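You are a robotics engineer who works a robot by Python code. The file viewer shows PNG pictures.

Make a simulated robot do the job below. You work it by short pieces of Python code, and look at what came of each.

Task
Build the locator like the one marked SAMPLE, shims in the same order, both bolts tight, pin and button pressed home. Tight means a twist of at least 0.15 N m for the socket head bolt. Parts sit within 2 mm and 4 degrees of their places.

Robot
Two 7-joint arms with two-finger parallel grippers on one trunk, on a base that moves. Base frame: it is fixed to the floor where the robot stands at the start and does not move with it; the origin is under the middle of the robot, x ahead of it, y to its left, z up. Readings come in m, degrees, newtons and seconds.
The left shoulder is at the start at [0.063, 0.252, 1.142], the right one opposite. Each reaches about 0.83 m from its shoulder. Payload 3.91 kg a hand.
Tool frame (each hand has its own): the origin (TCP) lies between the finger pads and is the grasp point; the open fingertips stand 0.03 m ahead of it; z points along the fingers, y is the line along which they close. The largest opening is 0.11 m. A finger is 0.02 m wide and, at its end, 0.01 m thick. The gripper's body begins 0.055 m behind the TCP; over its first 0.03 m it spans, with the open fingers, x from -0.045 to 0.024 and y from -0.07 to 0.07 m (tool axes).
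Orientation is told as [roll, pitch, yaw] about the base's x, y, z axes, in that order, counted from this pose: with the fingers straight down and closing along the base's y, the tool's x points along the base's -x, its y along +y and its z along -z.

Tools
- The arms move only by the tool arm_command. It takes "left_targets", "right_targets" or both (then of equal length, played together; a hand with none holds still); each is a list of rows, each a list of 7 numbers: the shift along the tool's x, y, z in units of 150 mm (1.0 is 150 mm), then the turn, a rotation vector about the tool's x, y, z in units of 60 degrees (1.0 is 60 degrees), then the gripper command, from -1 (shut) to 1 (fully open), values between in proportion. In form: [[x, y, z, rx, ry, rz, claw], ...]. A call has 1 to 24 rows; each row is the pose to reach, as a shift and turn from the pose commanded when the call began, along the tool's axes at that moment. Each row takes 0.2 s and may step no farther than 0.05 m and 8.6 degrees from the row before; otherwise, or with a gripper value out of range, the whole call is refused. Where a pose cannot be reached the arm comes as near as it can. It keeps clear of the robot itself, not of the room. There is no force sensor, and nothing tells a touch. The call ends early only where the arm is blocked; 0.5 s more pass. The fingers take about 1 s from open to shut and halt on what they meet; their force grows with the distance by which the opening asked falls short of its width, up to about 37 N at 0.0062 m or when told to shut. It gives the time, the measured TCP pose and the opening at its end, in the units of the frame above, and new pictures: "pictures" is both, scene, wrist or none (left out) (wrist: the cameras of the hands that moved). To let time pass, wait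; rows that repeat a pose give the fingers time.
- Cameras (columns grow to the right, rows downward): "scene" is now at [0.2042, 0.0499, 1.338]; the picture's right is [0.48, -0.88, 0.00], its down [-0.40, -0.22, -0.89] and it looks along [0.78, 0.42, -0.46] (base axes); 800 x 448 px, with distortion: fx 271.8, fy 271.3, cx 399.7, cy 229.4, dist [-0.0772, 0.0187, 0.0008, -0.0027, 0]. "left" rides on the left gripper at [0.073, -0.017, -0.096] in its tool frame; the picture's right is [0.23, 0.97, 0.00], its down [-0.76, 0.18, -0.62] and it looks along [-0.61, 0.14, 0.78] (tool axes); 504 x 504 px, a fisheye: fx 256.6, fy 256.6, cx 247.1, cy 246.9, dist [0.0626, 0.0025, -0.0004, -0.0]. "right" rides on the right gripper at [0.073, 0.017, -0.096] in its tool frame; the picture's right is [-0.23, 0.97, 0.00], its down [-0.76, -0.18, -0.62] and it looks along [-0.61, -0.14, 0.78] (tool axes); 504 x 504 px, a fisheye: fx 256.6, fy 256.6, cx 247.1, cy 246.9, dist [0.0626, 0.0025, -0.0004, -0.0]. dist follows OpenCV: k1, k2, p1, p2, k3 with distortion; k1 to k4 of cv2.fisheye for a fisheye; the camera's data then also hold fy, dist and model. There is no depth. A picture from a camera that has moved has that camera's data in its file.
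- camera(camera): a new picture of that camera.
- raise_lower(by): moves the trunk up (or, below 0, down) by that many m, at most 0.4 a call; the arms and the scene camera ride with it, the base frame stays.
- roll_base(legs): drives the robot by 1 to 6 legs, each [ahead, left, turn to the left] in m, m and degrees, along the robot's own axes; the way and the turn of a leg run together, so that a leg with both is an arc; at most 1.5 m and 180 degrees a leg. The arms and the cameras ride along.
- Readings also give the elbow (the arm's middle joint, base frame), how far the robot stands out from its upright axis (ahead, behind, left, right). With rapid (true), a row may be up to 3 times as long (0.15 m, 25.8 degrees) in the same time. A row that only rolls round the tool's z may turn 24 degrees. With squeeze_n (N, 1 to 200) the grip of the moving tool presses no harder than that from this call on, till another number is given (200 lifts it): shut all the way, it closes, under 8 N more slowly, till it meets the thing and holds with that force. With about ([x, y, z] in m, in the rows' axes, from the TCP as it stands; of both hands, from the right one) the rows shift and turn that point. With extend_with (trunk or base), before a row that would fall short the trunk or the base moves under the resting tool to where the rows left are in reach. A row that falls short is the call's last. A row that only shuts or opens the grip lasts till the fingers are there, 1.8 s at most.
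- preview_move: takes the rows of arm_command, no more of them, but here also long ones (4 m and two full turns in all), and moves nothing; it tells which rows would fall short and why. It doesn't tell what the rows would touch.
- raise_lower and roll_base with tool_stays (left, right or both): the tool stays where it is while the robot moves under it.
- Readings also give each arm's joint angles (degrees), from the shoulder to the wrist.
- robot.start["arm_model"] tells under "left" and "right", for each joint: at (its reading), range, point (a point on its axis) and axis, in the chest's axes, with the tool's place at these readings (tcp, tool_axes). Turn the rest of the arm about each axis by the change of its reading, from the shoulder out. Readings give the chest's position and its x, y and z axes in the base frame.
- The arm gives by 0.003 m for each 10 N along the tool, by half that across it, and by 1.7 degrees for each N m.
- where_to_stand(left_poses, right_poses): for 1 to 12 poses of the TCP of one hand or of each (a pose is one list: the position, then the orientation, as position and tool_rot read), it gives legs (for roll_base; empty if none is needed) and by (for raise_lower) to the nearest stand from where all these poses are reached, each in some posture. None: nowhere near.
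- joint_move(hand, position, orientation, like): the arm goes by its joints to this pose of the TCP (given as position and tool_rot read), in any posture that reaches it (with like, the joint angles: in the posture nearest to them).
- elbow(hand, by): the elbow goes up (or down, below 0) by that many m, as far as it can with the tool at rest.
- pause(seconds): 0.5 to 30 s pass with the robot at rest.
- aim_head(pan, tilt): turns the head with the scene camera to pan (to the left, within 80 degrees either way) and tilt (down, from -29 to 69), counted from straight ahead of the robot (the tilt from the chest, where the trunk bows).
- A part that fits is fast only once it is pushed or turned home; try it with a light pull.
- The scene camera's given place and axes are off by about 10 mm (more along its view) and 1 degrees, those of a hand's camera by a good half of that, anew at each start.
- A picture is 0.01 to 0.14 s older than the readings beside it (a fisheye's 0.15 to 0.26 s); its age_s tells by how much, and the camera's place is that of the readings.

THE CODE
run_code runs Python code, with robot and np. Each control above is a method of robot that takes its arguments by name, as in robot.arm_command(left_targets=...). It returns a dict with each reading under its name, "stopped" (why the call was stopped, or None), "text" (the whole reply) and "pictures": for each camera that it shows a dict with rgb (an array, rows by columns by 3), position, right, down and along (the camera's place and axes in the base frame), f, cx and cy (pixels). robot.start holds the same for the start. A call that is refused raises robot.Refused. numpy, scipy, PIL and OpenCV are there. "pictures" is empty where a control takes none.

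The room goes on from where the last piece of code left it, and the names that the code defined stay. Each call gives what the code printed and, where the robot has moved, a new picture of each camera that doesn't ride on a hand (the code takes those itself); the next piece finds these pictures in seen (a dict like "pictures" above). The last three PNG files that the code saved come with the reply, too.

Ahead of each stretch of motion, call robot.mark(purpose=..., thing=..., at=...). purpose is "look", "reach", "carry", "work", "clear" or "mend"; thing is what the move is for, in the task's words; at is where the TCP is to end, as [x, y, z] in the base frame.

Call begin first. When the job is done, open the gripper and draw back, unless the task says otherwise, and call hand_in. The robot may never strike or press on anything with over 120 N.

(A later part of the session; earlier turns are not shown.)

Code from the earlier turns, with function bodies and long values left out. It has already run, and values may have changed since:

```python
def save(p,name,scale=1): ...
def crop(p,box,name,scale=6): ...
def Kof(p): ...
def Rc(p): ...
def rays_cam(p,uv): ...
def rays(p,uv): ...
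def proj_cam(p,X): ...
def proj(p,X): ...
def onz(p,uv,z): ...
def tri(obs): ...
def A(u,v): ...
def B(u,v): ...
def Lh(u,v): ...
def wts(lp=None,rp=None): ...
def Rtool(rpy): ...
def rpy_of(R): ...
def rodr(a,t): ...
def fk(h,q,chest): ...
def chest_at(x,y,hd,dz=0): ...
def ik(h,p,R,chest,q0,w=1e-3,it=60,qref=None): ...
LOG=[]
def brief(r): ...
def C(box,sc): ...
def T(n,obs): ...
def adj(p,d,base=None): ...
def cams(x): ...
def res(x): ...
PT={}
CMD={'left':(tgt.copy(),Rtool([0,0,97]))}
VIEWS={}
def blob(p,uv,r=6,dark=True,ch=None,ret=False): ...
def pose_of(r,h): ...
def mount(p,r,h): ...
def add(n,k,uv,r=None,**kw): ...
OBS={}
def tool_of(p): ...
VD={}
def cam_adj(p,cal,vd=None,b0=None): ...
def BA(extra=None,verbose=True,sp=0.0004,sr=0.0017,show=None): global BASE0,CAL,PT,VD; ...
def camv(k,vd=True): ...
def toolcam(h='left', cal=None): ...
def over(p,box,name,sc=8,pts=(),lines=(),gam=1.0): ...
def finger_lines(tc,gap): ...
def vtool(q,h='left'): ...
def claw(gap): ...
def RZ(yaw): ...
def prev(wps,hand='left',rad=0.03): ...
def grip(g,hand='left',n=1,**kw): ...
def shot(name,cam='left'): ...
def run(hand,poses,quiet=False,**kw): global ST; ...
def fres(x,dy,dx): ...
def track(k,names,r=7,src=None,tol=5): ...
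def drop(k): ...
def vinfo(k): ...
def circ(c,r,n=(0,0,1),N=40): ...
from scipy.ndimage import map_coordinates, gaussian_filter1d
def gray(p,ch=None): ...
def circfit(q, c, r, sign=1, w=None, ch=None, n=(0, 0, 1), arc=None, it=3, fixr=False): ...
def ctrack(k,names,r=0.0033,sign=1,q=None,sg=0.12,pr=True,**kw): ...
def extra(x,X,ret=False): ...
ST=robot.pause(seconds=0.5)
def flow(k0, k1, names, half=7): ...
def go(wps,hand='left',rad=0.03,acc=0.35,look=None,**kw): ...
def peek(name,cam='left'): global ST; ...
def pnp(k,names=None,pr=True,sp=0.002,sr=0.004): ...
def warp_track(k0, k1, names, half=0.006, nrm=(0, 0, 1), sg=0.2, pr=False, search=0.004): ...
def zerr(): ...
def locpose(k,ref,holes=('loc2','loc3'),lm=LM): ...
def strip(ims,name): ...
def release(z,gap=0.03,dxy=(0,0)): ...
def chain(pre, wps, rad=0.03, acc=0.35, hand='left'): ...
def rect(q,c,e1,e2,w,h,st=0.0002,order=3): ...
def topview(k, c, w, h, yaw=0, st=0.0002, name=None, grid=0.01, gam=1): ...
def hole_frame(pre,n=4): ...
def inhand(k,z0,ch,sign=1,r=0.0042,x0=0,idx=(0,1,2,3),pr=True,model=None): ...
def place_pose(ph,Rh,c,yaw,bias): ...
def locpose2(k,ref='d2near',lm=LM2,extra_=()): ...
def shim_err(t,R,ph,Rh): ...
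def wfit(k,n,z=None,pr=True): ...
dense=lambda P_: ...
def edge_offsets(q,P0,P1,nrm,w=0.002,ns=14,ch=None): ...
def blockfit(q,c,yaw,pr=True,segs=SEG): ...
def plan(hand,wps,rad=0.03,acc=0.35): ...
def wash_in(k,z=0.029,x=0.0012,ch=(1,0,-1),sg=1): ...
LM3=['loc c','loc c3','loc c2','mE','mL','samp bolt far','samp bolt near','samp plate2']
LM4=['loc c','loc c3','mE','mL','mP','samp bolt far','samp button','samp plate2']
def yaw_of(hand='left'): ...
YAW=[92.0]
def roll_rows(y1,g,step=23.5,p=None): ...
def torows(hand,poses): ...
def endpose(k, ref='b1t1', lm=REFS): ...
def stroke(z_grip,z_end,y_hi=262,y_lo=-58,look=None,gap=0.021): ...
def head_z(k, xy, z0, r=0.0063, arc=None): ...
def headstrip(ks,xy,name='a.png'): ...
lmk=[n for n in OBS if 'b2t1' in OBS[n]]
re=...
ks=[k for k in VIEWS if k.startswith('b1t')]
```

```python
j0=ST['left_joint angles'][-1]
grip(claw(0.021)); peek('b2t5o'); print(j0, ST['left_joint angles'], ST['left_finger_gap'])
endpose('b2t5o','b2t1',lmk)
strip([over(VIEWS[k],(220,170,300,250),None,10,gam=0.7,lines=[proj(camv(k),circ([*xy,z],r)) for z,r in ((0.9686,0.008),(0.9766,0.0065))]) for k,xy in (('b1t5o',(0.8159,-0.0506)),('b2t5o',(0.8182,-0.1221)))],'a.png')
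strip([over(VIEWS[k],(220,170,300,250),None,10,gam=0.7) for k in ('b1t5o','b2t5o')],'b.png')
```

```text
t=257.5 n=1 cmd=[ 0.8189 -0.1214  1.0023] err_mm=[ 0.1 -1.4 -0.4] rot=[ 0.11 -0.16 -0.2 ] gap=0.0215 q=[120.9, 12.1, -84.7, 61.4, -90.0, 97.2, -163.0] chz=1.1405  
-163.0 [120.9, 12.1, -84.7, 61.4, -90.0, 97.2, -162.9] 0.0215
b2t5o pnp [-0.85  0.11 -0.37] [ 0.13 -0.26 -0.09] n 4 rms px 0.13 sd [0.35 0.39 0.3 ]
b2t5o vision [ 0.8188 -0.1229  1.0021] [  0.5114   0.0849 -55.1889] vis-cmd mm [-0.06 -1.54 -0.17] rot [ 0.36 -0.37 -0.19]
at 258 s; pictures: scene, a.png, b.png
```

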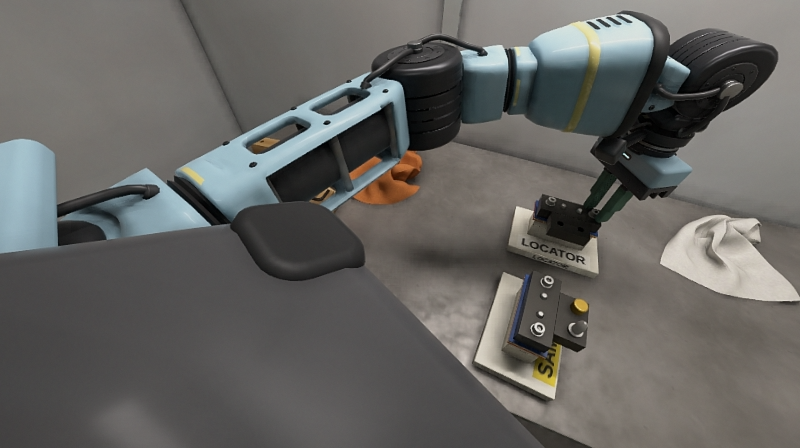

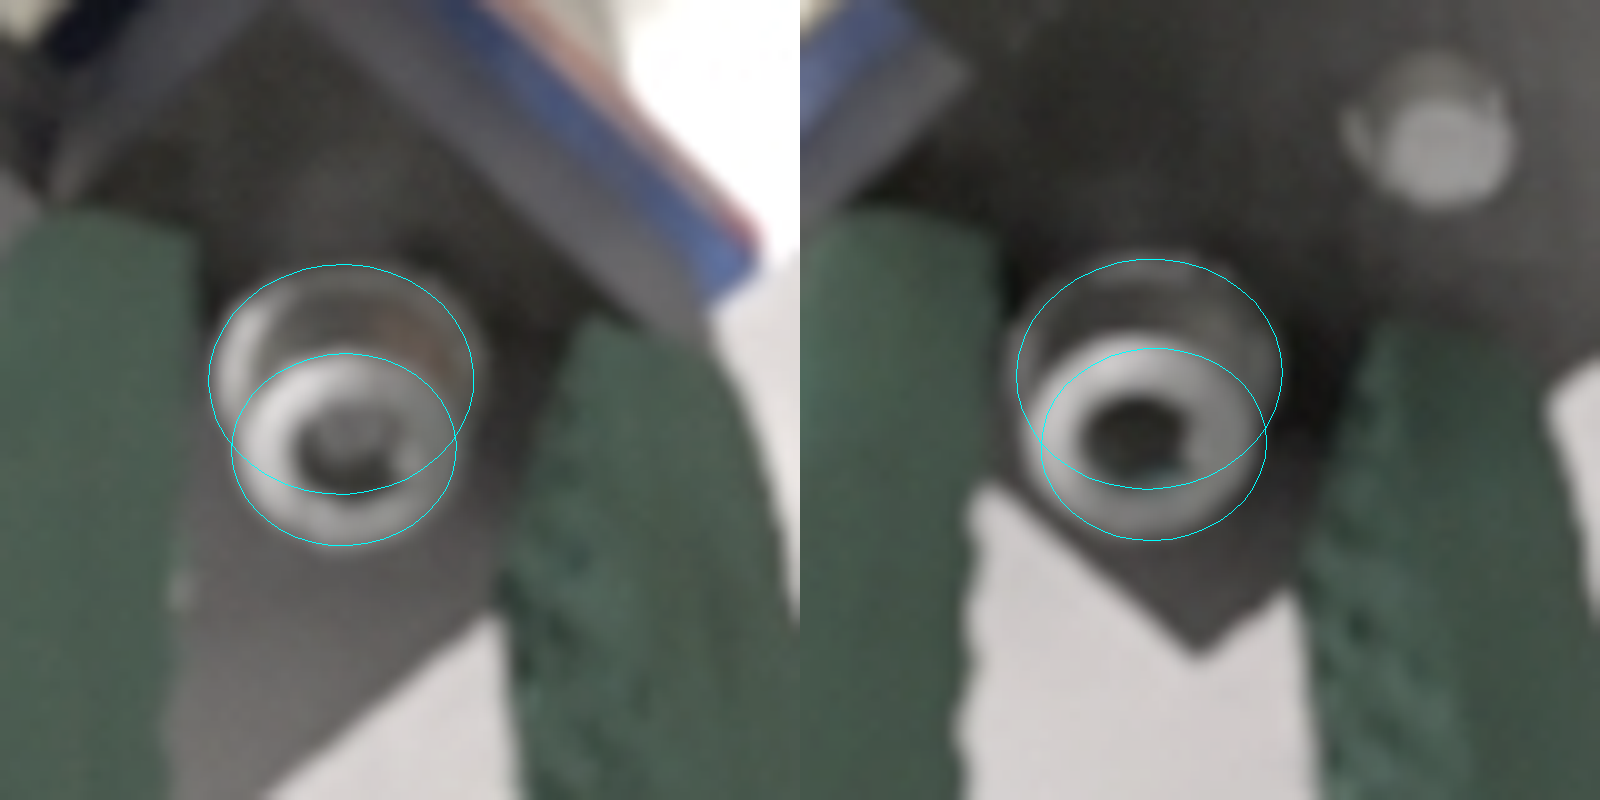

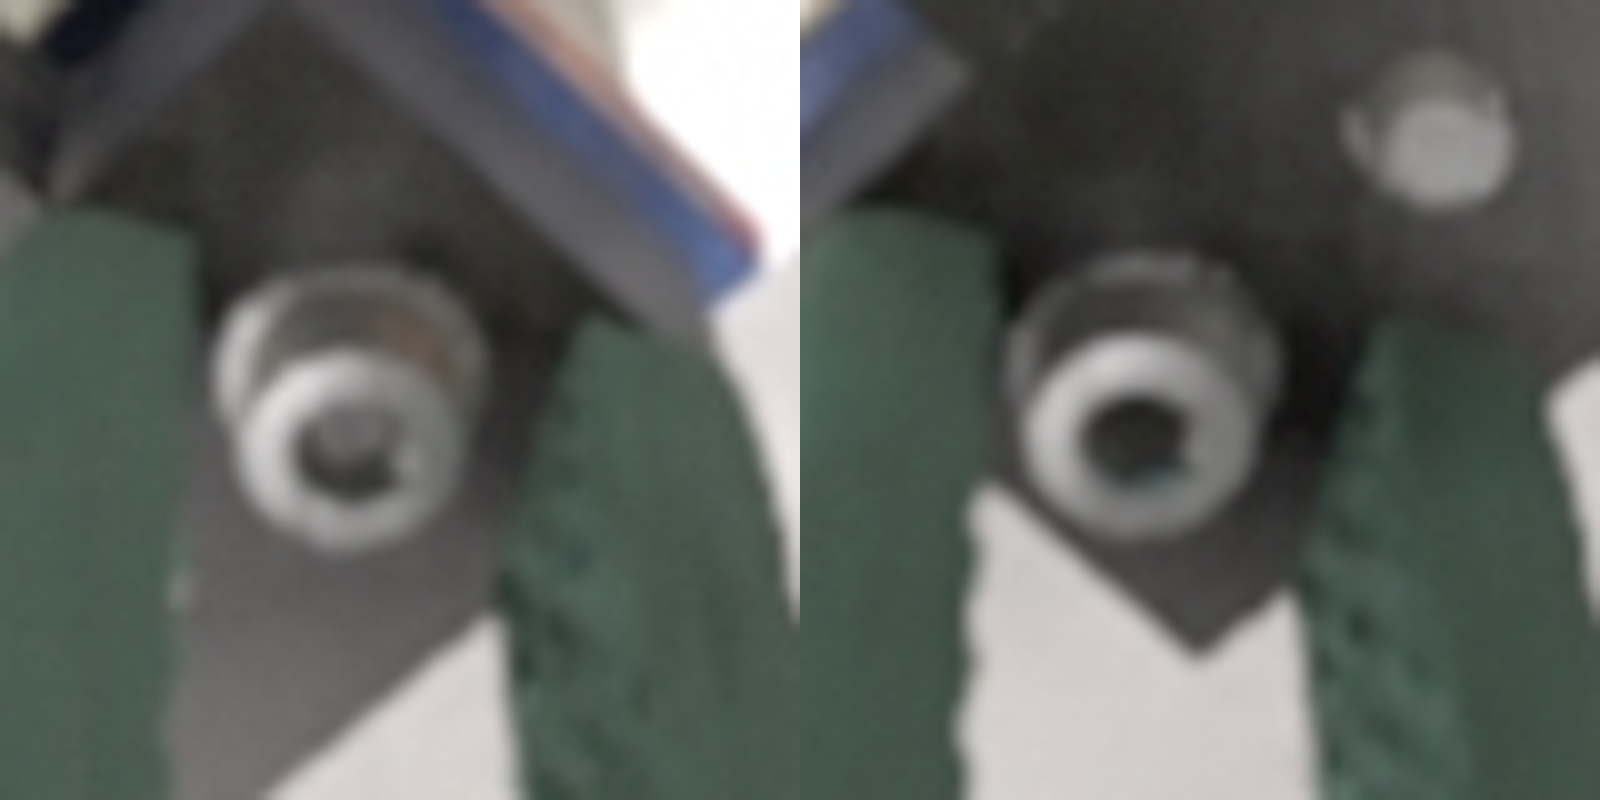

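```python
robot.mark(purpose='work',thing='second socket head bolt (tighten)',at=[0.8189,-0.1214,1.0008])
p=CMD['left'][0].copy(); p[2]=1.0045
g=claw(0.021)
ps=[(p,CMD['left'][1],g)]+roll_rows(130,g,p=p)
p2=p.copy(); p2[2]=1.0008
ps+=[((p+p2)/2,RZ(123),g),(p2,RZ(120),g),(p2,RZ(120),-1)]
run('left',ps); YAW[0]=120
peek('b2f0'); print(ST['left_joint angles'])
run('left',[(p2,RZ(y),-1) for y in (116,111,106,101,97,94.5,93,92)]); YAW[0]=92
print(ST['left_joint angles'],ST['left_tool_rot'])
peek('b2f1'); print(ST['left_joint angles'],ST['left_tool_rot'])
strip([over(VIEWS[k],(220,170,300,250),None,10,gam=0.6) for k in ('b2f0','b2f1')],'b.png')
```

```text
t=261.3 n=13 cmd=[ 0.8189 -0.1214  1.0008] err_mm=[-1.2 -1.5 -0.3] rot=[ 0.02  0.36 -0.3 ] gap=0.0115 q=[121.2, 12.1, -85.7, 61.1, -88.7, 96.6, 11.5] chz=1.1402  
[121.2, 12.1, -85.7, 61.1, -88.7, 96.6, 11.6]
t=263.7 n=8 cmd=[ 0.8189 -0.1214  1.0008] err_mm=[-1.4 -1.4 -0.4] rot=[-0.2   0.09  0.2 ] gap=0.0118 q=[121.1, 12.4, -85.4, 61.6, -89.1, 96.4, -15.6] chz=1.1402  
[121.1, 12.4, -85.4, 61.6, -89.1, 96.4, -15.6] [0.1, 0.2, 92.2]
[121.1, 12.4, -85.4, 61.7, -89.1, 96.4, -15.8] [0.0, 0.2, 92.0]
at 264 s; pictures: scene, b.png
```

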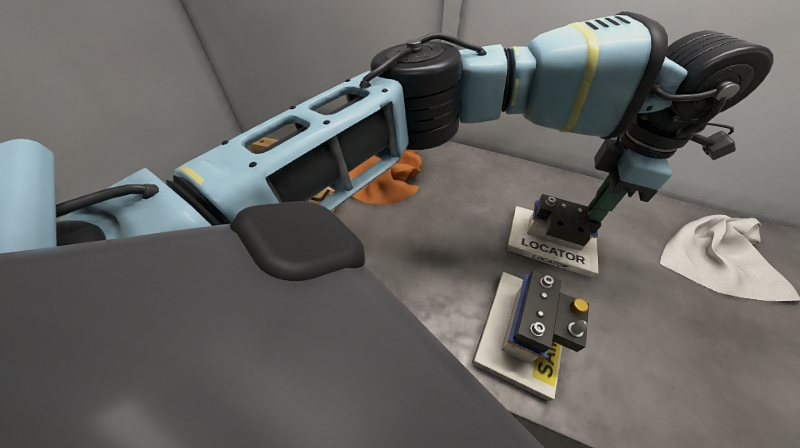

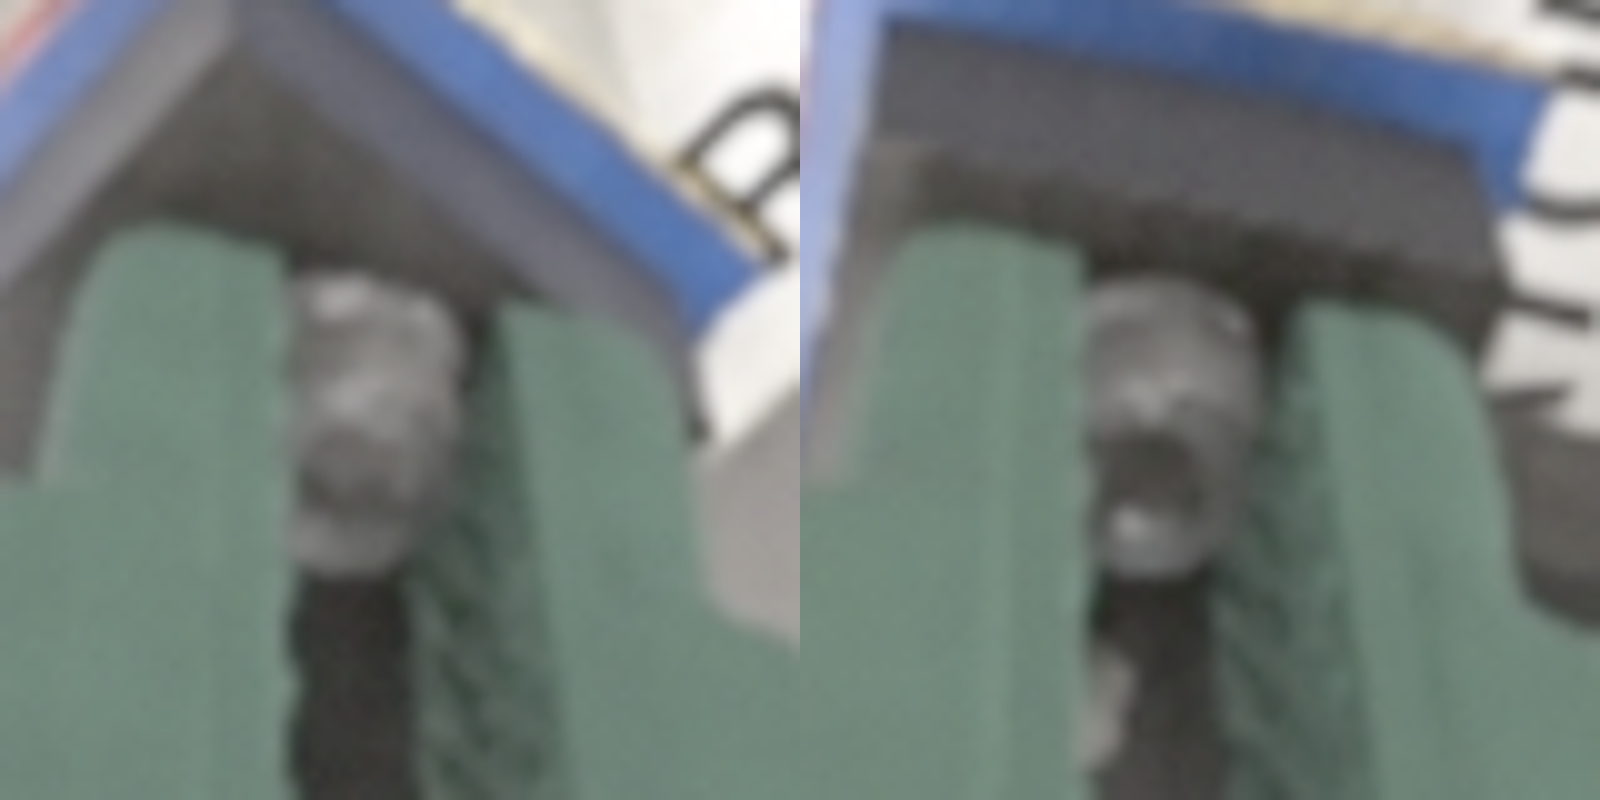

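```python
print(ST['left_joint angles'],ST['left_tool_rot'])
grip(claw(0.021)); print(ST['left_joint angles'],ST['left_tool_rot'])
peek('b2f2'); print(ST['left_joint angles'],ST['left_tool_rot'])
# hand yaw by vision, relative, between the held and the opened picture
print([n for n in OBS if 'd2near' in OBS[n]], LM4)
for k in ('b2f1','b2f2'):
    locpose2(k,'d2near',LM4)
strip([over(VIEWS[k],(220,170,300,250),None,10,gam=0.7) for k in ('b1f2','b2f2')],'b.png')
```

```text
[121.1, 12.4, -85.4, 61.7, -89.1, 96.4, -15.8] [0.0, 0.2, 92.0]
t=264.9 n=1 cmd=[ 0.8189 -0.1214  1.0008] err_mm=[0.9 0.6 0.7] rot=[-0.2  -0.01  0.  ] gap=0.0207 q=[121.1, 12.4, -85.4, 61.4, -89.1, 96.4, -16.2] chz=1.1402  
[121.1, 12.4, -85.4, 61.4, -89.1, 96.4, -16.2] [0.0, 0.2, 92.0]
[121.1, 12.4, -85.4, 61.4, -89.1, 96.4, -16.1] [0.0, 0.2, 92.0]
['loc c', 'loc c2', 'samp bolt far', 'samp button', 'loc3', 'O2', 'loc c3'] ['loc c', 'loc c3', 'mE', 'mL', 'mP', 'samp bolt far', 'samp button', 'samp plate2']
miss samp bolt far 0.39
b2f1 pnp [-1.3   0.38 -0.35] [-0.12 -0.03 -0.06] n 7 rms px 0.08 sd [0.26 0.23 0.37]
b2f1 vision [ 0.8177 -0.1223  1.0002] [ 0.091   0.2289 91.9182] vis-cmd mm [-1.15 -0.86 -0.56] rot [-0.23  0.08 -0.08]
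miss samp bolt far 0.48
b2f2 pnp [-0.08 -0.89 -0.75] [ 0.   -0.   -0.03] n 7 rms px 0.11 sd [0.27 0.23 0.39]
b2f2 vision [ 0.8199 -0.1212  0.9998] [ 0.1906  0.1728 91.8555] vis-cmd mm [ 1.05  0.2  -1.02] rot [-0.18  0.18 -0.14]
at 265 s; pictures: scene, b.png
```

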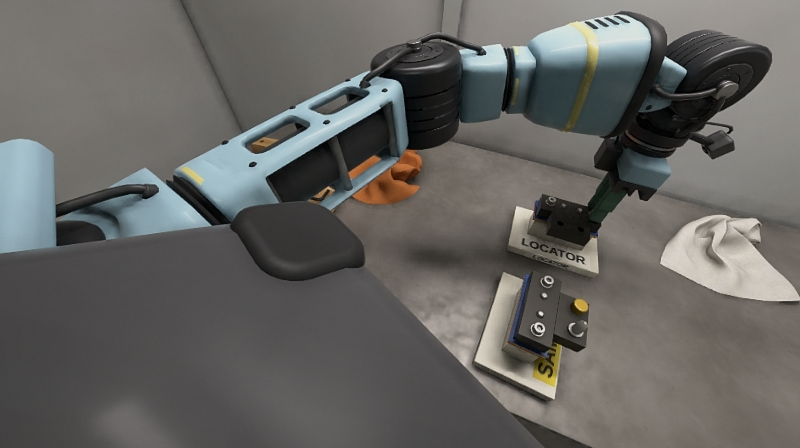

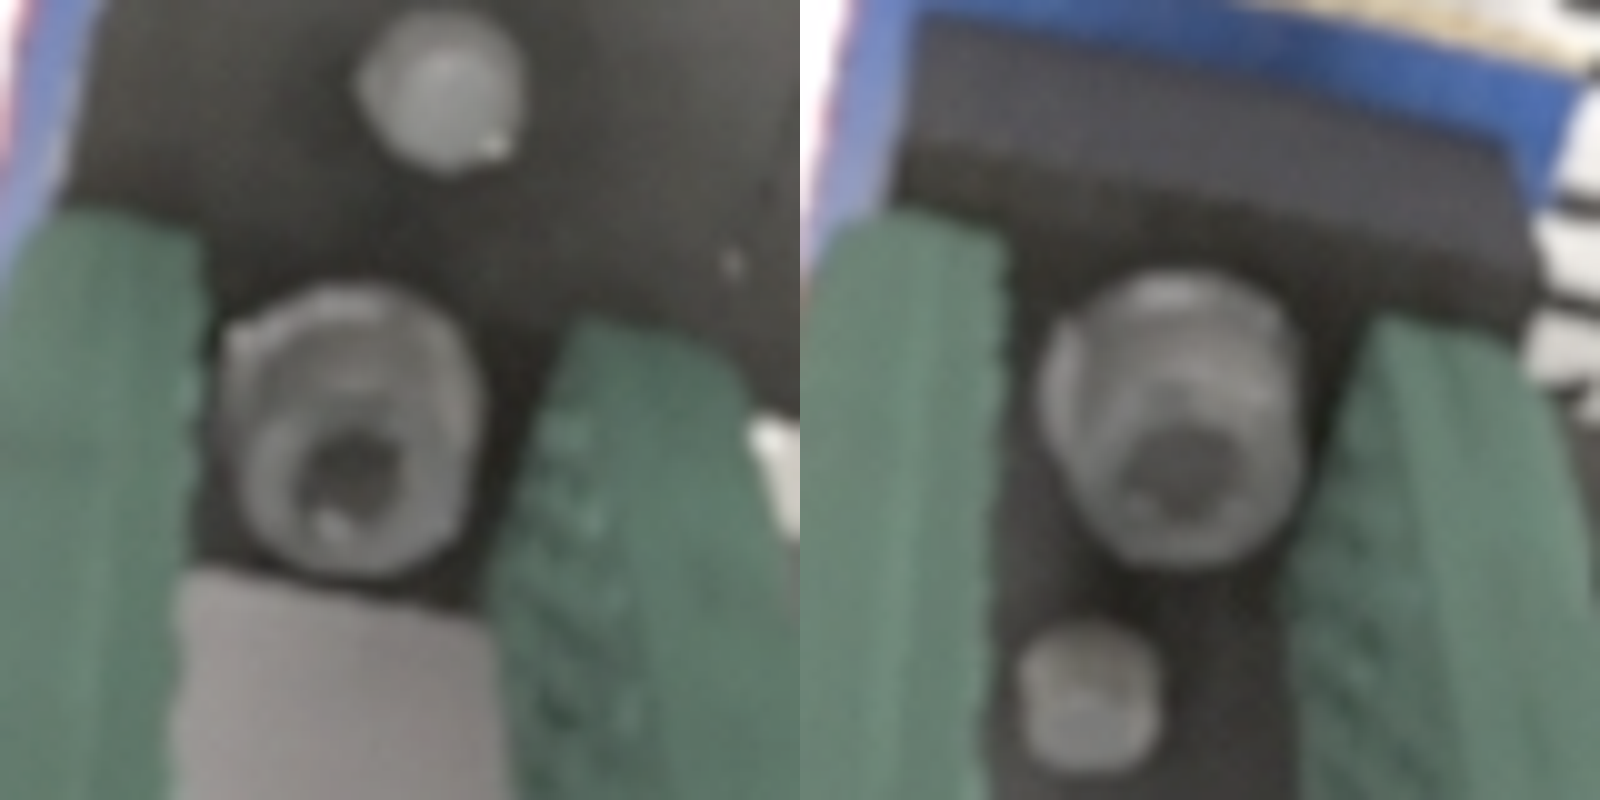

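```python
ims=[robot.camera(camera='left')['pictures']['left']['rgb'].astype(np.float32) for _ in range(8)]
VIEWS['b2f2a']=dict(VIEWS['b2f2']); VIEWS['b2f2a']['rgb']=np.clip(np.mean(ims,0)+0.5,0,255).astype(np.uint8); VD['b2f2a']=VD['b2f2']
def rect(k,c,h=0.009,n=450):
    q=camv(k); a=np.linspace(-h,h,n); XX,YY=np.meshgrid(a,a)
    P=np.c_[-YY.ravel(),-XX.ravel(),0*XX.ravel()]+c; uv=proj(q,P); g=q['rgb'].astype(np.float32).mean(2)
    im=map_coordinates(g,[uv[:,1],uv[:,0]],order=3).reshape(n,n); m=im[n//4:3*n//4,n//4:3*n//4]
    return np.clip((im-m.min())/(m.max()-m.min())*255,0,255).astype(np.uint8)
locpose2('b2f0','d2near',LM4)
out=[rect(k,np.array([0.8180,-0.1223,0.9766])) for k in ('b2t5o','b2f0','b2f1','b2f2a')]
from PIL import Image
Image.fromarray(np.hstack(out)).save('a.png')
```

```text
miss samp bolt far 0.21
miss samp button 0.62
miss samp plate2 0.83
b2f0 pnp [-0.77 -0.15 -1.02] [ 0.01 -0.    0.04] n 5 rms px 0.07 sd [0.28 0.39 0.51]
b2f0 vision [ 0.818  -0.1224  0.9998] [  0.3258  -0.2626 119.5941] vis-cmd mm [-0.9  -1.04 -0.99] rot [ 0.07  0.41 -0.41]
at 265 s; pictures: a.png
```

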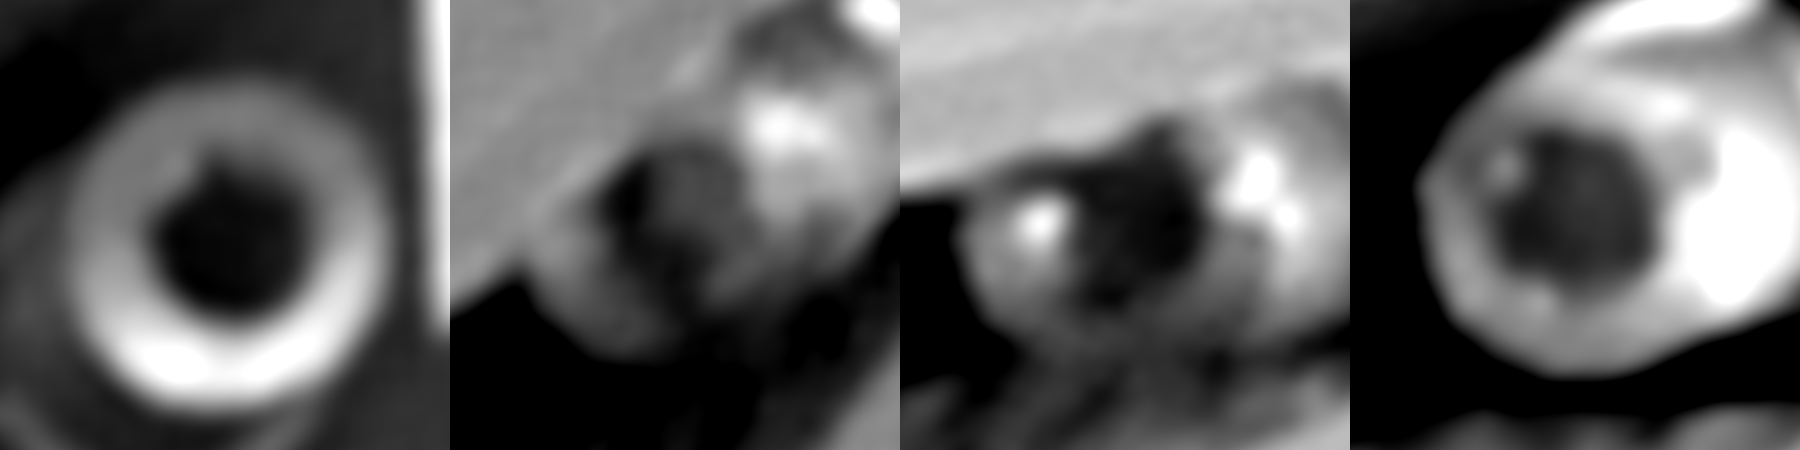

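```python
rectg=rect
def rect(q,c,ax,ay,w,h,st):
    u=np.arange(-w/2,w/2,st); v=np.arange(-h/2,h/2,st); U,V=np.meshgrid(u,v)
    P=np.asarray(c)+U.ravel()[:,None]*ax+V.ravel()[:,None]*ay; uv=proj(q,P)
    return np.clip(np.stack([map_coordinates(q['rgb'][...,i].astype(np.float32),[uv[:,1],uv[:,0]],order=3,mode='nearest').reshape(U.shape) for i in range(3)],-1),0,255)
def hexfit(k,c,pr=True):
    q=camv(k); g=q['rgb'].astype(np.float32).mean(2); c=np.array(c,float)
    th=np.radians(np.arange(0,360,5)); rr=np.linspace(0.0018,0.0050,65)
    for it in range(4):
        P=c+np.stack([np.outer(np.cos(th),rr),np.outer(np.sin(th),rr),np.zeros((len(th),len(rr)))],-1)
        uv=proj(q,P.reshape(-1,3)); v=map_coordinates(g,[uv[:,1],uv[:,0]],order=3).reshape(len(th),-1)
        d=np.clip(np.gradient(v,axis=1),0,None)**3; r=(d*rr).sum(1)/(d.sum(1)+1e-9)
        c[0]+=2*np.mean(r*np.cos(th)); c[1]+=2*np.mean(r*np.sin(th))
    H={m:2*np.mean(r*np.exp(1j*m*th)) for m in range(2,10)}
    if pr: print(k,np.round(c,4),'r',round(r.mean()*1000,2),'amps',[round(abs(H[m])*1000,2) for m in H],'vertex deg',round(np.degrees(np.angle(H[6]))/6%60,1))
for k in ('b2t5o','b2f2','b2f2a'): hexfit(k,[0.8179,-0.1223,0.9766])
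for k in ('b1t5o','b1f2','b2t1','b2t2','b2t3','b2t4','b2t5','b2t5o'): hexfit(k,[0.8159,-0.0506,0.9766])
for k in ('b1t1','b1t2','b1t3','b1t4','b1t5','b1t5o','b1f0','b1f1','b1f2','b2t1','b2t2','b2t3','b2t4','b2t5','b2t5o','b2f0','b2f1','b2f2'):
    r=VIEWS[k]['read']; print(k,r['time'],r['left_joint angles'],r['left_tool_rot'])
for h,c,t in LOG[-38:]:
    m=re.search(r'left_tool_rot[^\[]*\[([^\]]*)\]',t); tt=re.search(r'time[^\d]*([\d.]+)',t); print(tt.group(1),m.group(1),end=' | ')
```

```text
b2t5o [ 0.8171 -0.1227  0.9766] r 3.27 amps [np.float64(0.02), np.float64(0.05), np.float64(0.05), np.float64(0.09), np.float64(0.08), np.float64(0.05), np.float64(0.03), np.float64(0.02)] vertex deg 15.8
b2f2 [ 0.8185 -0.1225  0.9766] r 3.38 amps [np.float64(0.06), np.float64(0.3), np.float64(0.21), np.float64(0.17), np.float64(0.1), np.float64(0.07), np.float64(0.0), np.float64(0.05)] vertex deg 31.7
b2f2a [ 0.8184 -0.1225  0.9766] r 3.39 amps [np.float64(0.04), np.float64(0.29), np.float64(0.18), np.float64(0.17), np.float64(0.11), np.float64(0.09), np.float64(0.01), np.float64(0.05)] vertex deg 29.6
b1t5o [ 0.816  -0.0504  0.9766] r 3.45 amps [np.float64(0.19), np.float64(0.2), np.float64(0.19), np.float64(0.08), np.float64(0.05), np.float64(0.05), np.float64(0.05), np.float64(0.01)] vertex deg 20.5
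b1f2 [ 0.8163 -0.0511  0.9766] r 3.14 amps [np.float64(0.11), np.float64(0.26), np.float64(0.22), np.float64(0.13), np.float64(0.13), np.float64(0.02), np.float64(0.07), np.float64(0.04)] vertex deg 51.3
b2t1 [ 0.8145 -0.0511  0.9766] r 3.76 amps [np.float64(0.09), np.float64(0.04), np.float64(0.06), np.float64(0.08), np.float64(0.05), np.float64(0.05), np.float64(0.04), np.float64(0.01)] vertex deg 52.3
b2t2 [ 0.8145 -0.0509  0.9766] r 3.71 amps [np.float64(0.11), np.float64(0.08), np.float64(0.09), np.float64(0.02), np.float64(0.05), np.float64(0.03), np.float64(0.06), np.float64(0.01)] vertex deg 49.3
b2t3 [ 0.8145 -0.0509  0.9766] r 3.68 amps [np.float64(0.17), np.float64(0.1), np.float64(0.08), np.float64(0.06), np.float64(0.01), np.float64(0.07), np.float64(0.03), np.float64(0.05)] vertex deg 41.6
b2t4 [ 0.8151 -0.0505  0.9766] r 3.56 amps [np.float64(0.13), np.float64(0.12), np.float64(0.23), np.float64(0.1), np.float64(0.08), np.float64(0.06), np.float64(0.02), np.float64(0.03)] vertex deg 10.7
b2t5 [ 0.8141 -0.0511  0.9766] r 3.7 amps [np.float64(0.07), np.float64(0.1), np.float64(0.08), np.float64(0.05), np.float64(0.08), np.float64(0.05), np.float64(0.04), np.float64(0.05)] vertex deg 51.5
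b2t5o [ 0.8144 -0.0507  0.9766] r 3.8 amps [np.float64(0.13), np.float64(0.08), np.float64(0.07), np.float64(0.04), np.float64(0.0), np.float64(0.02), np.float64(0.02), np.float64(0.02)] vertex deg 19.5
b1t1 161.2 [119.9, 25.7, -83.9, 77.9, -88.9, 97.7, -162.8] [-0.1, 0.1, -57.9]
b1t2 169.9 [120.8, 25.8, -84.2, 78.3, -88.6, 97.6, -163.0] [0.1, -0.2, -58.4]
b1t3 178.4 [120.7, 25.8, -85.0, 78.0, -88.2, 97.0, -163.1] [-0.2, -0.1, -58.2]
b1t4 187.0 [120.4, 25.8, -83.9, 78.2, -88.9, 97.8, -162.9] [0.0, -0.1, -58.2]
b1t5 195.6 [121.1, 25.8, -85.2, 78.2, -88.1, 97.0, -162.6] [0.1, -0.1, -57.9]
b1t5o 196.8 [121.1, 25.8, -85.2, 78.2, -88.1, 97.0, -162.6] [0.1, -0.2, -57.9]
b1f0 200.4 [121.6, 25.8, -86.2, 78.0, -87.4, 96.3, 15.2] [0.1, 0.0, 120.2]
b1f1 203.2 [120.7, 25.7, -86.2, 77.7, -87.6, 96.0, -12.9] [0.2, 0.2, 92.2]
b1f2 204.3 [120.7, 25.7, -86.2, 77.7, -87.7, 96.0, -13.0] [0.2, 0.1, 92.2]
b2t1 222.7 [120.2, 12.1, -84.3, 61.3, -90.3, 97.1, -163.1] [0.0, -0.1, -55.2]
b2t2 231.2 [120.2, 12.1, -84.5, 61.1, -90.0, 97.2, -163.1] [-0.2, 0.3, -55.0]
b2t3 239.8 [120.4, 12.0, -84.5, 60.9, -89.8, 97.3, -163.4] [-0.2, 0.4, -55.2]
b2t4 248.4 [120.2, 12.2, -84.5, 61.3, -89.8, 97.0, -163.7] [-0.2, 0.2, -55.6]
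b2t5 256.9 [120.7, 12.3, -84.5, 61.4, -89.7, 97.2, -163.0] [-0.3, 0.2, -55.0]
b2t5o 258.0 [120.9, 12.1, -84.7, 61.4, -90.0, 97.2, -162.9] [0.2, 0.0, -55.2]
b2f0 261.8 [121.2, 12.1, -85.7, 61.1, -88.7, 96.6, 11.6] [0.3, -0.2, 119.7]
b2f1 264.2 [121.1, 12.4, -85.4, 61.7, -89.1, 96.4, -15.8] [0.0, 0.2, 92.0]
b2f2 265.4 [121.1, 12.4, -85.4, 61.4, -89.1, 96.4, -16.1] [0.0, 0.2, 92.0]
148.0 -0.1, 0.1, 97.0 | 148.6 -0.1, 0.1, 97.0 | 154.3 -0.2, 0.0, 92.0 | 156.1 -0.2, 0.0, 91.9 | 157.2 -0.2, -0.1, 92.0 | 158.2 -0.1, -0.1, 91.9 | 160.7 0.0, 0.1, -57.8 | 165.7 0.2, 0.0, -97.8 | 169.4 0.1, -0.2, -58.4 | 174.3 -0.2, -0.3, -98.0 | 177.9 -0.2, -0.1, -58.3 | 182.9 0.1, 0.1, -97.6 | 186.5 0.0, -0.1, -58.1 | 191.4 0.2, 0.1, -97.8 | 195.1 0.1, -0.1, -57.7 | 196.3 0.1, -0.2, -57.9 | 199.9 0.1, 0.0, 120.2 | 202.7 0.2, 0.1, 92.3 | 203.8 0.2, 0.2, 92.2 | 209.1 0.0, 0.1, 96.8 | 210.3 0.0, 0.1, 96.8 | 210.9 0.0, 0.1, 96.8 | 216.1 -0.1, 0.2, 92.2 | 217.9 0.0, 0.3, 92.2 | 219.6 0.2, 0.1, 92.1 | 222.2 0.0, 0.0, -55.2 | 227.1 0.0, 0.2, -95.9 | 230.7 -0.1, 0.3, -54.9 | 235.7 0.0, 0.2, -96.0 | 239.3 -0.2, 0.2, -55.0 | 244.2 -0.1, 0.0, -95.8 | 247.9 -0.3, 0.2, -55.5 | 252.8 0.0, 0.1, -95.9 | 256.4 -0.2, 0.1, -54.8 | 257.5 0.2, 0.0, -55.2 | 261.3 0.3, -0.2, 119.7 | 263.7 0.1, 0.2, 92.2 | 264.9 0.0, 0.2, 92.0 |
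at 265 s; pictures: none, as the robot has not moved
```

```python
robot.mark(purpose='work',thing='second socket head bolt (tighten)',at=[0.8183,-0.1218,1.0025])
p=np.array([0.8183,-0.1218,1.0025]); g=claw(0.021)
def rd(tag): print(tag,ST['time'],ST['left_position'],ST['left_tool_rot'],ST['left_joint angles'][-1],ST['left_finger_gap'])
run('left',[(p,RZ(y),g) for y in (97,103,108,113,117,119.5,121,122)],quiet=True); YAW[0]=122; rd('free end')
peek('b2g0'); rd('free paused')
grip(-1,quiet=True); peek('b2g1'); rd('closed')
run('left',[(p-[0,0,d],RZ(122),-1) for d in (0.004,0.008,0.010)],quiet=True); rd('pressed')
peek('b2g2'); rd('pressed +0.5')
lmq=['loc c','loc c3','mE','mL','mP']
for k in ('b2g0','b2g1'): locpose2(k,'b2f0',lmq)
locpose2('b2g2','b2g1',lmq)
strip([over(VIEWS[k],(210,160,310,260),None,6,gam=0.6) for k in ('b2g0','b2g1','b2g2')],'b.png')
```

```text
free end 267.2 [0.8189, -0.1217, 1.0017] [0.2, 0.2, 121.8] 14.0 0.0207
free paused 267.7 [0.8189, -0.1217, 1.0016] [0.2, 0.2, 121.8] 14.0 0.0207
closed 268.7 [0.8186, -0.1219, 1.0016] [0.2, 0.2, 121.8] 13.9 0.0114
pressed 269.6 [0.8184, -0.1217, 1.0015] [0.0, 0.5, 121.8] 14.0 0.0113
pressed +0.5 270.1 [0.8184, -0.1217, 1.0015] [0.0, 0.5, 121.8] 14.1 0.0113
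b2g0 pnp [-1.07  0.41  0.28] [-0.    0.01 -0.05] n 5 rms px 0.07 sd [0.28 0.4  0.52]
b2g0 vision [ 0.8185 -0.1221  1.0015] [  0.2475   0.1503 121.7495] vis-cmd mm [ 0.15 -0.34 -1.05] rot [-0.26  0.13 -0.25]
b2g1 pnp [-1.07  0.43  0.31] [ 0.01  0.03 -0.05] n 5 rms px 0.09 sd [0.28 0.4  0.52]
b2g1 vision [ 0.8181 -0.1224  1.0014] [  0.3023   0.1364 121.6924] vis-cmd mm [-0.17 -0.61 -1.1 ] rot [-0.28  0.18 -0.31]
b2g2 pnp [-0.29  0.35 -0.42] [ 0.01  0.01 -0.02] n 5 rms px 0.06 sd [0.29 0.4  0.53]
b2g2 vision [ 0.8179 -0.1221  1.0013] [  0.1503   0.6019 121.7302] vis-cmd mm [-0.41 -0.34  8.85] rot [-0.59 -0.19 -0.27]
at 270 s; pictures: scene, b.png
```

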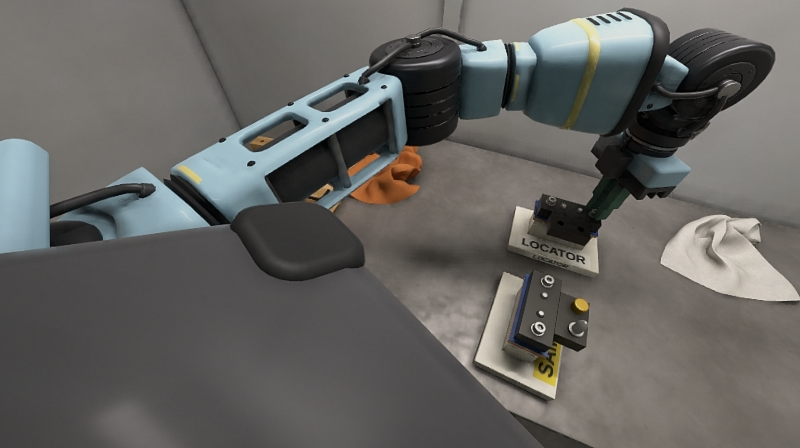

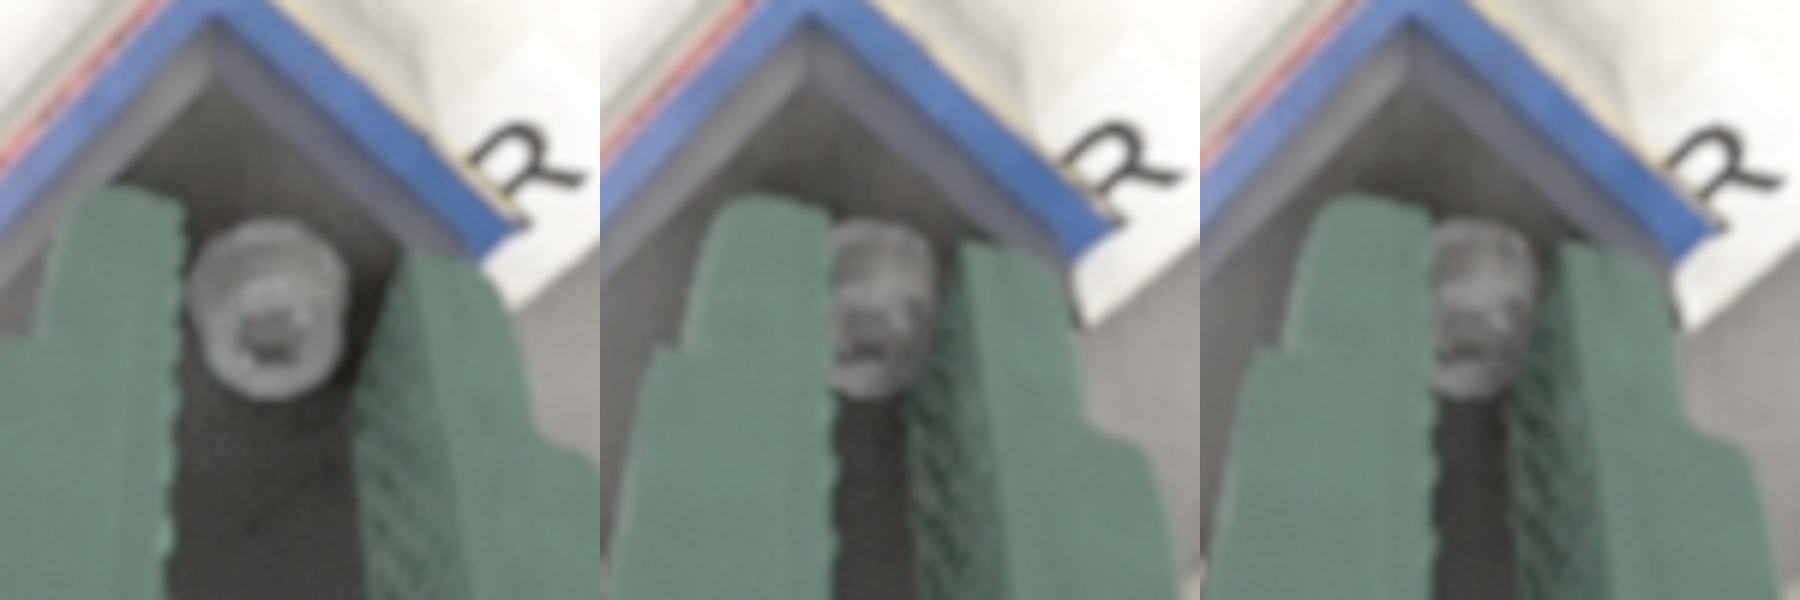

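```python
run('left',[(p-[0,0,0.004],RZ(122),-1),(p,RZ(122),-1)]+[(p,RZ(y),-1) for y in (117,111,106,101,97,94.5,93,92)],quiet=True); YAW[0]=92; rd('twist end')
peek('b2g3'); rd('paused')
grip(claw(0.021),quiet=True); rd('open'); peek('b2g4'); rd('open paused')
def avg(name,src,n=8):
    ims=[robot.camera(camera='left')['pictures']['left']['rgb'].astype(np.float32) for _ in range(n)]
    VIEWS[name]=dict(VIEWS[src]); VIEWS[name]['rgb']=np.clip(np.mean(ims,0)+0.5,0,255).astype(np.uint8)
    if src in VD: VD[name]=VD[src]
for k in ('b2g3','b2g4'): locpose2(k,'b2f2',[n for n in LM4 if n!='samp bolt far'])
avg('b2g4a','b2g4')
strip([over(VIEWS[k],(230,185,285,240),None,14,gam=0.7) for k in ('b2f2a','b2g4a')],'b.png')
Image.fromarray(np.hstack([rectg(k,np.array([0.8180,-0.1223,0.9766])) for k in ('b2f2a','b2g4a','b2f1','b2g3')])).save('a.png')
```

```text
twist end 272.2 [0.818, -0.1214, 1.0013] [0.1, 0.0, 92.6] -15.3 0.0105
paused 272.7 [0.818, -0.1214, 1.0013] [0.3, 0.0, 92.5] -15.6 0.0105
open 273.6 [0.8191, -0.1215, 1.0023] [-0.2, -0.2, 91.9] -16.0 0.0208
open paused 274.1 [0.819, -0.1216, 1.0023] [-0.2, -0.2, 91.9] -16.0 0.0208
b2g3 pnp [ 0.28  0.46 -0.45] [-0.03 -0.14  0.  ] n 7 rms px 0.1 sd [0.27 0.23 0.39]
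b2g3 vision [ 0.8179 -0.1224  1.002 ] [ 0.1778  0.0567 92.2859] vis-cmd mm [-0.44 -0.64 -0.47] rot [-0.06  0.18  0.29]
b2g4 pnp [-0.3   0.65  0.33] [-0.01 -0.1  -0.06] n 7 rms px 0.14 sd [0.27 0.24 0.39]
b2g4 vision [ 0.8187 -0.122   1.0017] [-0.1371 -0.1289 91.7061] vis-cmd mm [ 0.41 -0.18 -0.8 ] rot [ 0.13 -0.13 -0.29]
at 274 s; pictures: scene, b.png, a.png
```

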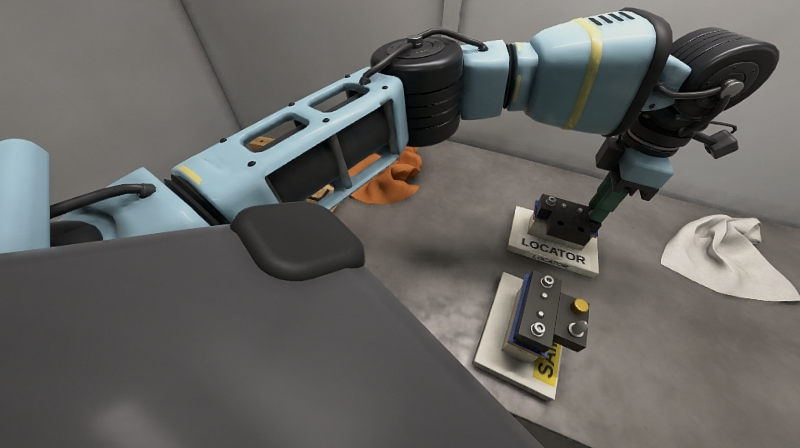

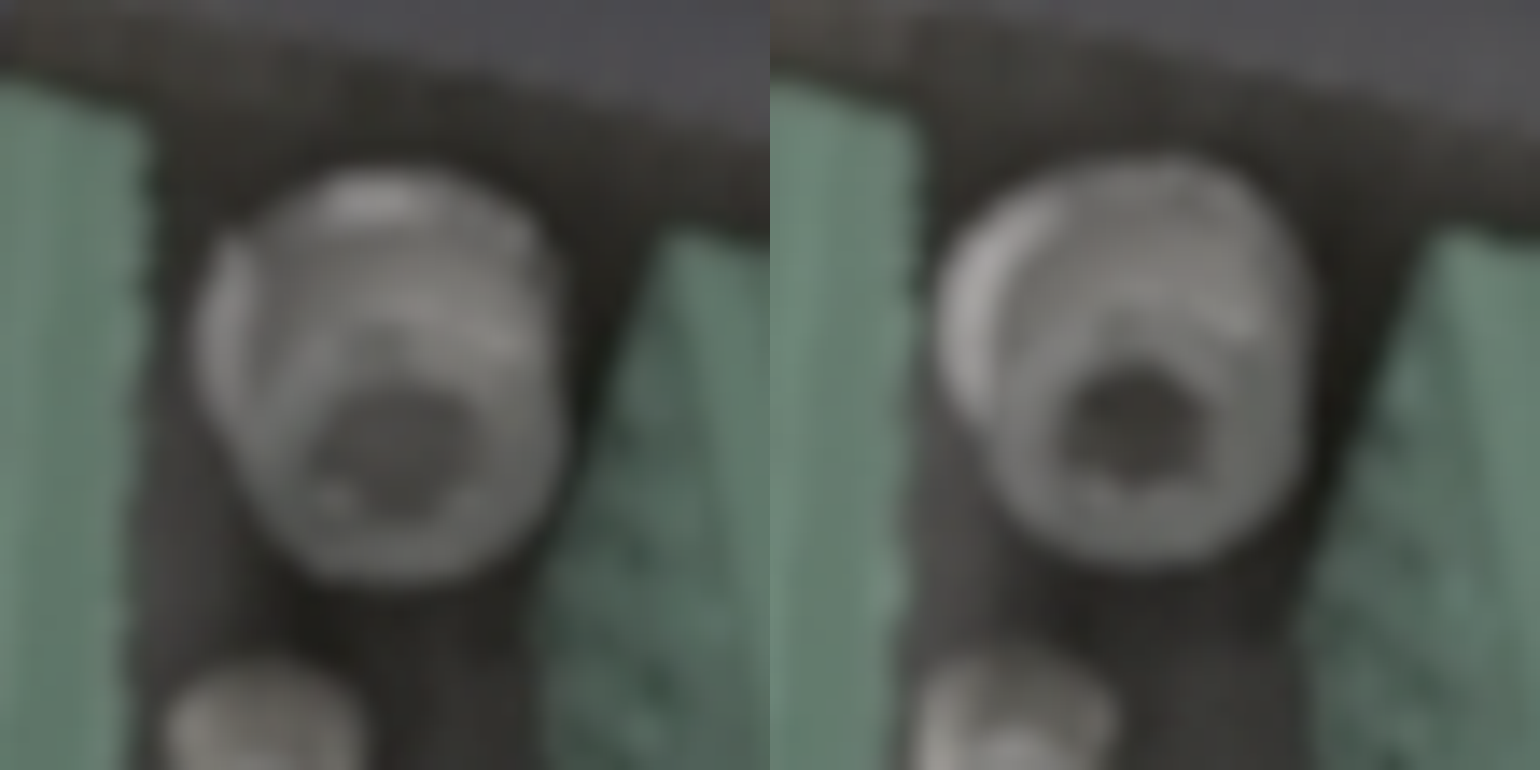

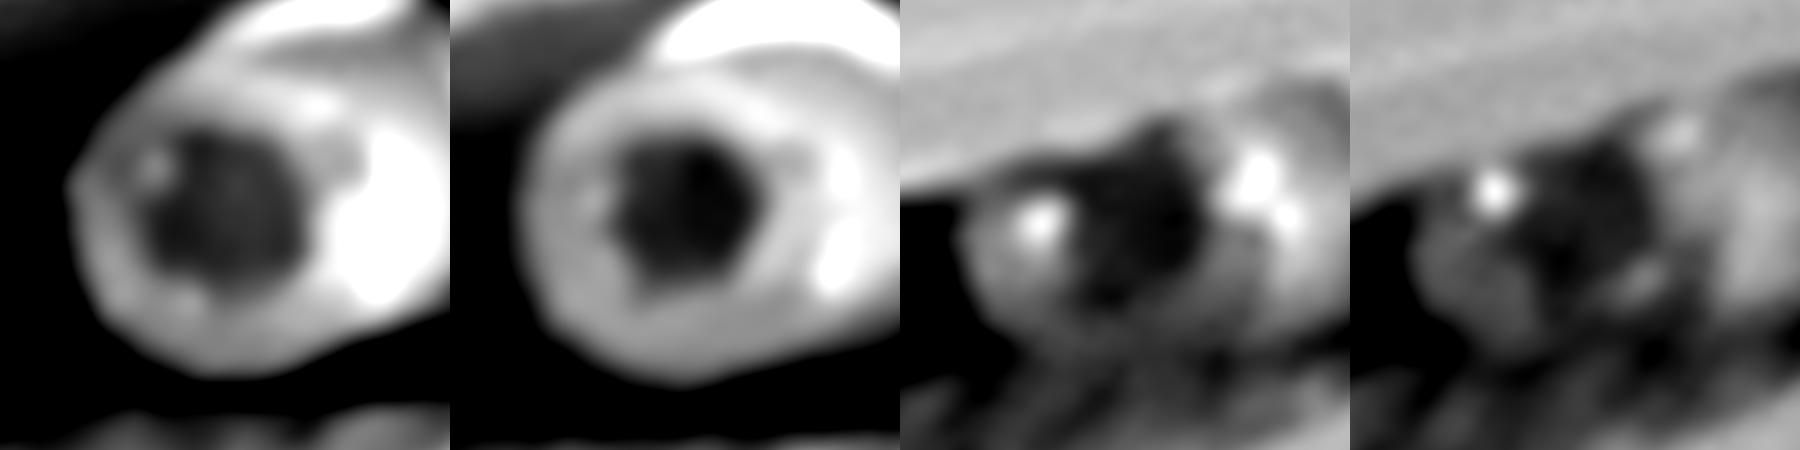

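```python
p1=np.array([0.8157,-0.0504,1.0022]); g=claw(0.021)
robot.mark(purpose='work',thing='first socket head bolt (tighten)',at=p1.tolist())
p0=CMD['left'][0]
go([(p0+[0,0,0.016],RZ(95),g,0.12),(p1+[0,0,0.017],RZ(130),g,0.2),(p1,RZ(132),g,0.06)],rad=0.008,look='b1h0'); YAW[0]=132; rd('free')
locpose2('b1h0','b1f0',[n for n in LM3 if n in PT])
strip([over(VIEWS[k],(200,150,320,270),None,6,gam=0.6) for k in ('b1h0',)],'b.png')
```

```text
t=276.3 n=9 cmd=[ 0.8157 -0.0504  1.0022] err_mm=[ 0.7 -0.4 -0.1] rot=[ 0.07 -0.07 -0.1 ] gap=0.0208 q=[121.7, 25.8, -86.2, 77.8, -87.5, 96.4, 26.9] chz=1.1394  
free 276.8 [0.8163, -0.0509, 1.0021] [-0.1, 0.0, 131.8] 26.9 0.0208
miss samp bolt far 0.26
miss samp bolt near -0.31
miss samp plate2 0.48
b1h0 pnp [ 0.09 -0.49 -0.7 ] [ 0.18  0.23 -0.17] n 5 rms px 0.15 sd [0.22 0.46 0.3 ]
b1h0 vision [ 0.8167 -0.0512  1.0003] [ -0.0468  -0.1918 131.6496] vis-cmd mm [ 1.04 -0.75 -1.95] rot [ 0.17  0.09 -0.35]
at 277 s; pictures: scene, b.png
```

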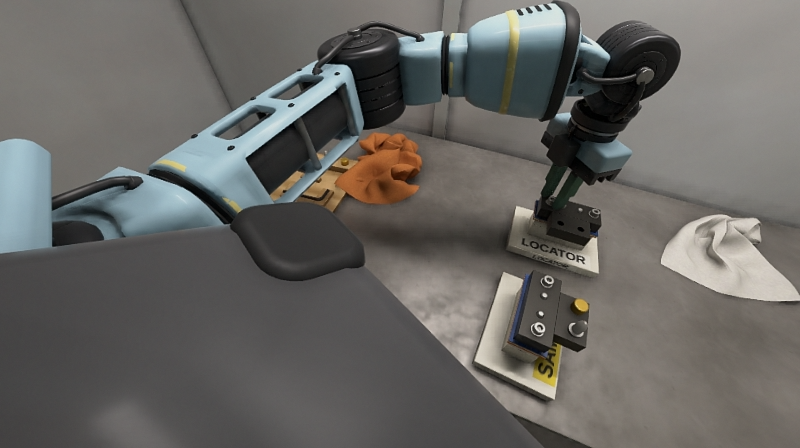

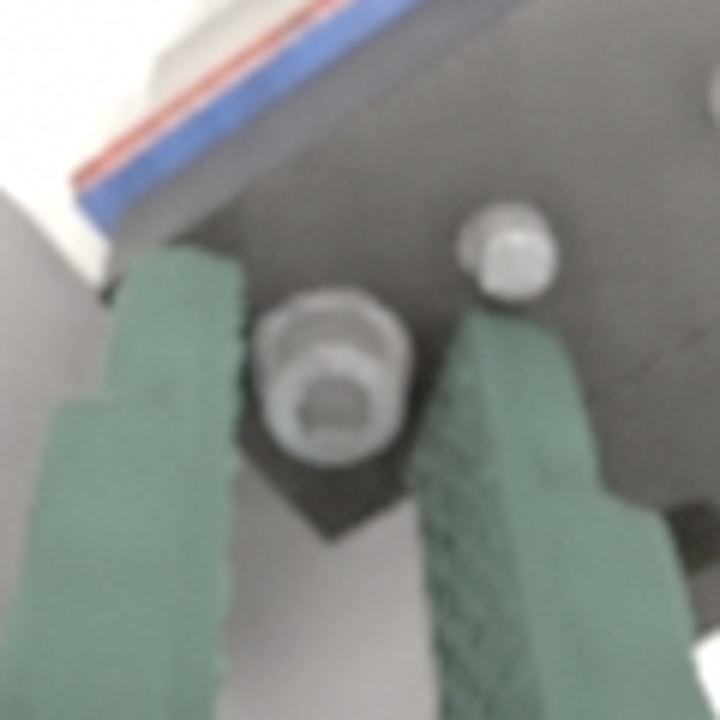

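```python
run('left',[(p1,RZ(132),-1)]+[(p1,RZ(y),-1) for y in (128,122,116,111,106,101,97,94.5,93,92)],quiet=True); YAW[0]=92; rd('twist end')
peek('b1h1'); rd('paused')
grip(claw(0.021),quiet=True); rd('open'); peek('b1h2'); rd('open paused')
for k in ('b1h1','b1h2'): locpose2(k,'d1near',LM3)
avg('b1h2a','b1h2')
strip([over(VIEWS[k],(230,185,285,240),None,14,gam=0.7) for k in ('b1f2','b1h2a')],'b.png')
```

```text
twist end 279.7 [0.815, -0.0514, 1.0025] [0.0, 0.4, 92.5] -12.5 0.0104
paused 280.2 [0.815, -0.0514, 1.0025] [0.0, 0.3, 92.2] -12.7 0.0104
open 280.7 [0.8166, -0.0493, 1.0018] [0.0, 0.3, 92.2] -12.8 0.0206
open paused 281.2 [0.8165, -0.0494, 1.0018] [0.0, 0.3, 92.2] -12.8 0.0206
b1h1 pnp [ 0.08 -0.11  0.86] [ 0.02  0.01 -0.05] n 8 rms px 0.08 sd [0.18 0.22 0.2 ]
b1h1 vision [ 0.8154 -0.0513  1.0014] [-0.014   0.2036 92.0177] vis-cmd mm [-0.29 -0.95 -0.83] rot [-0.2  -0.02  0.02]
b1h2 pnp [ 0.37  0.88 -0.19] [ 0.01  0.04 -0.11] n 8 rms px 0.18 sd [0.19 0.24 0.23]
b1h2 vision [ 0.816  -0.0498  1.001 ] [ 0.0833  0.2219 91.95  ] vis-cmd mm [ 0.3   0.62 -1.18] rot [-0.22  0.08 -0.05]
at 281 s; pictures: scene, b.png
```

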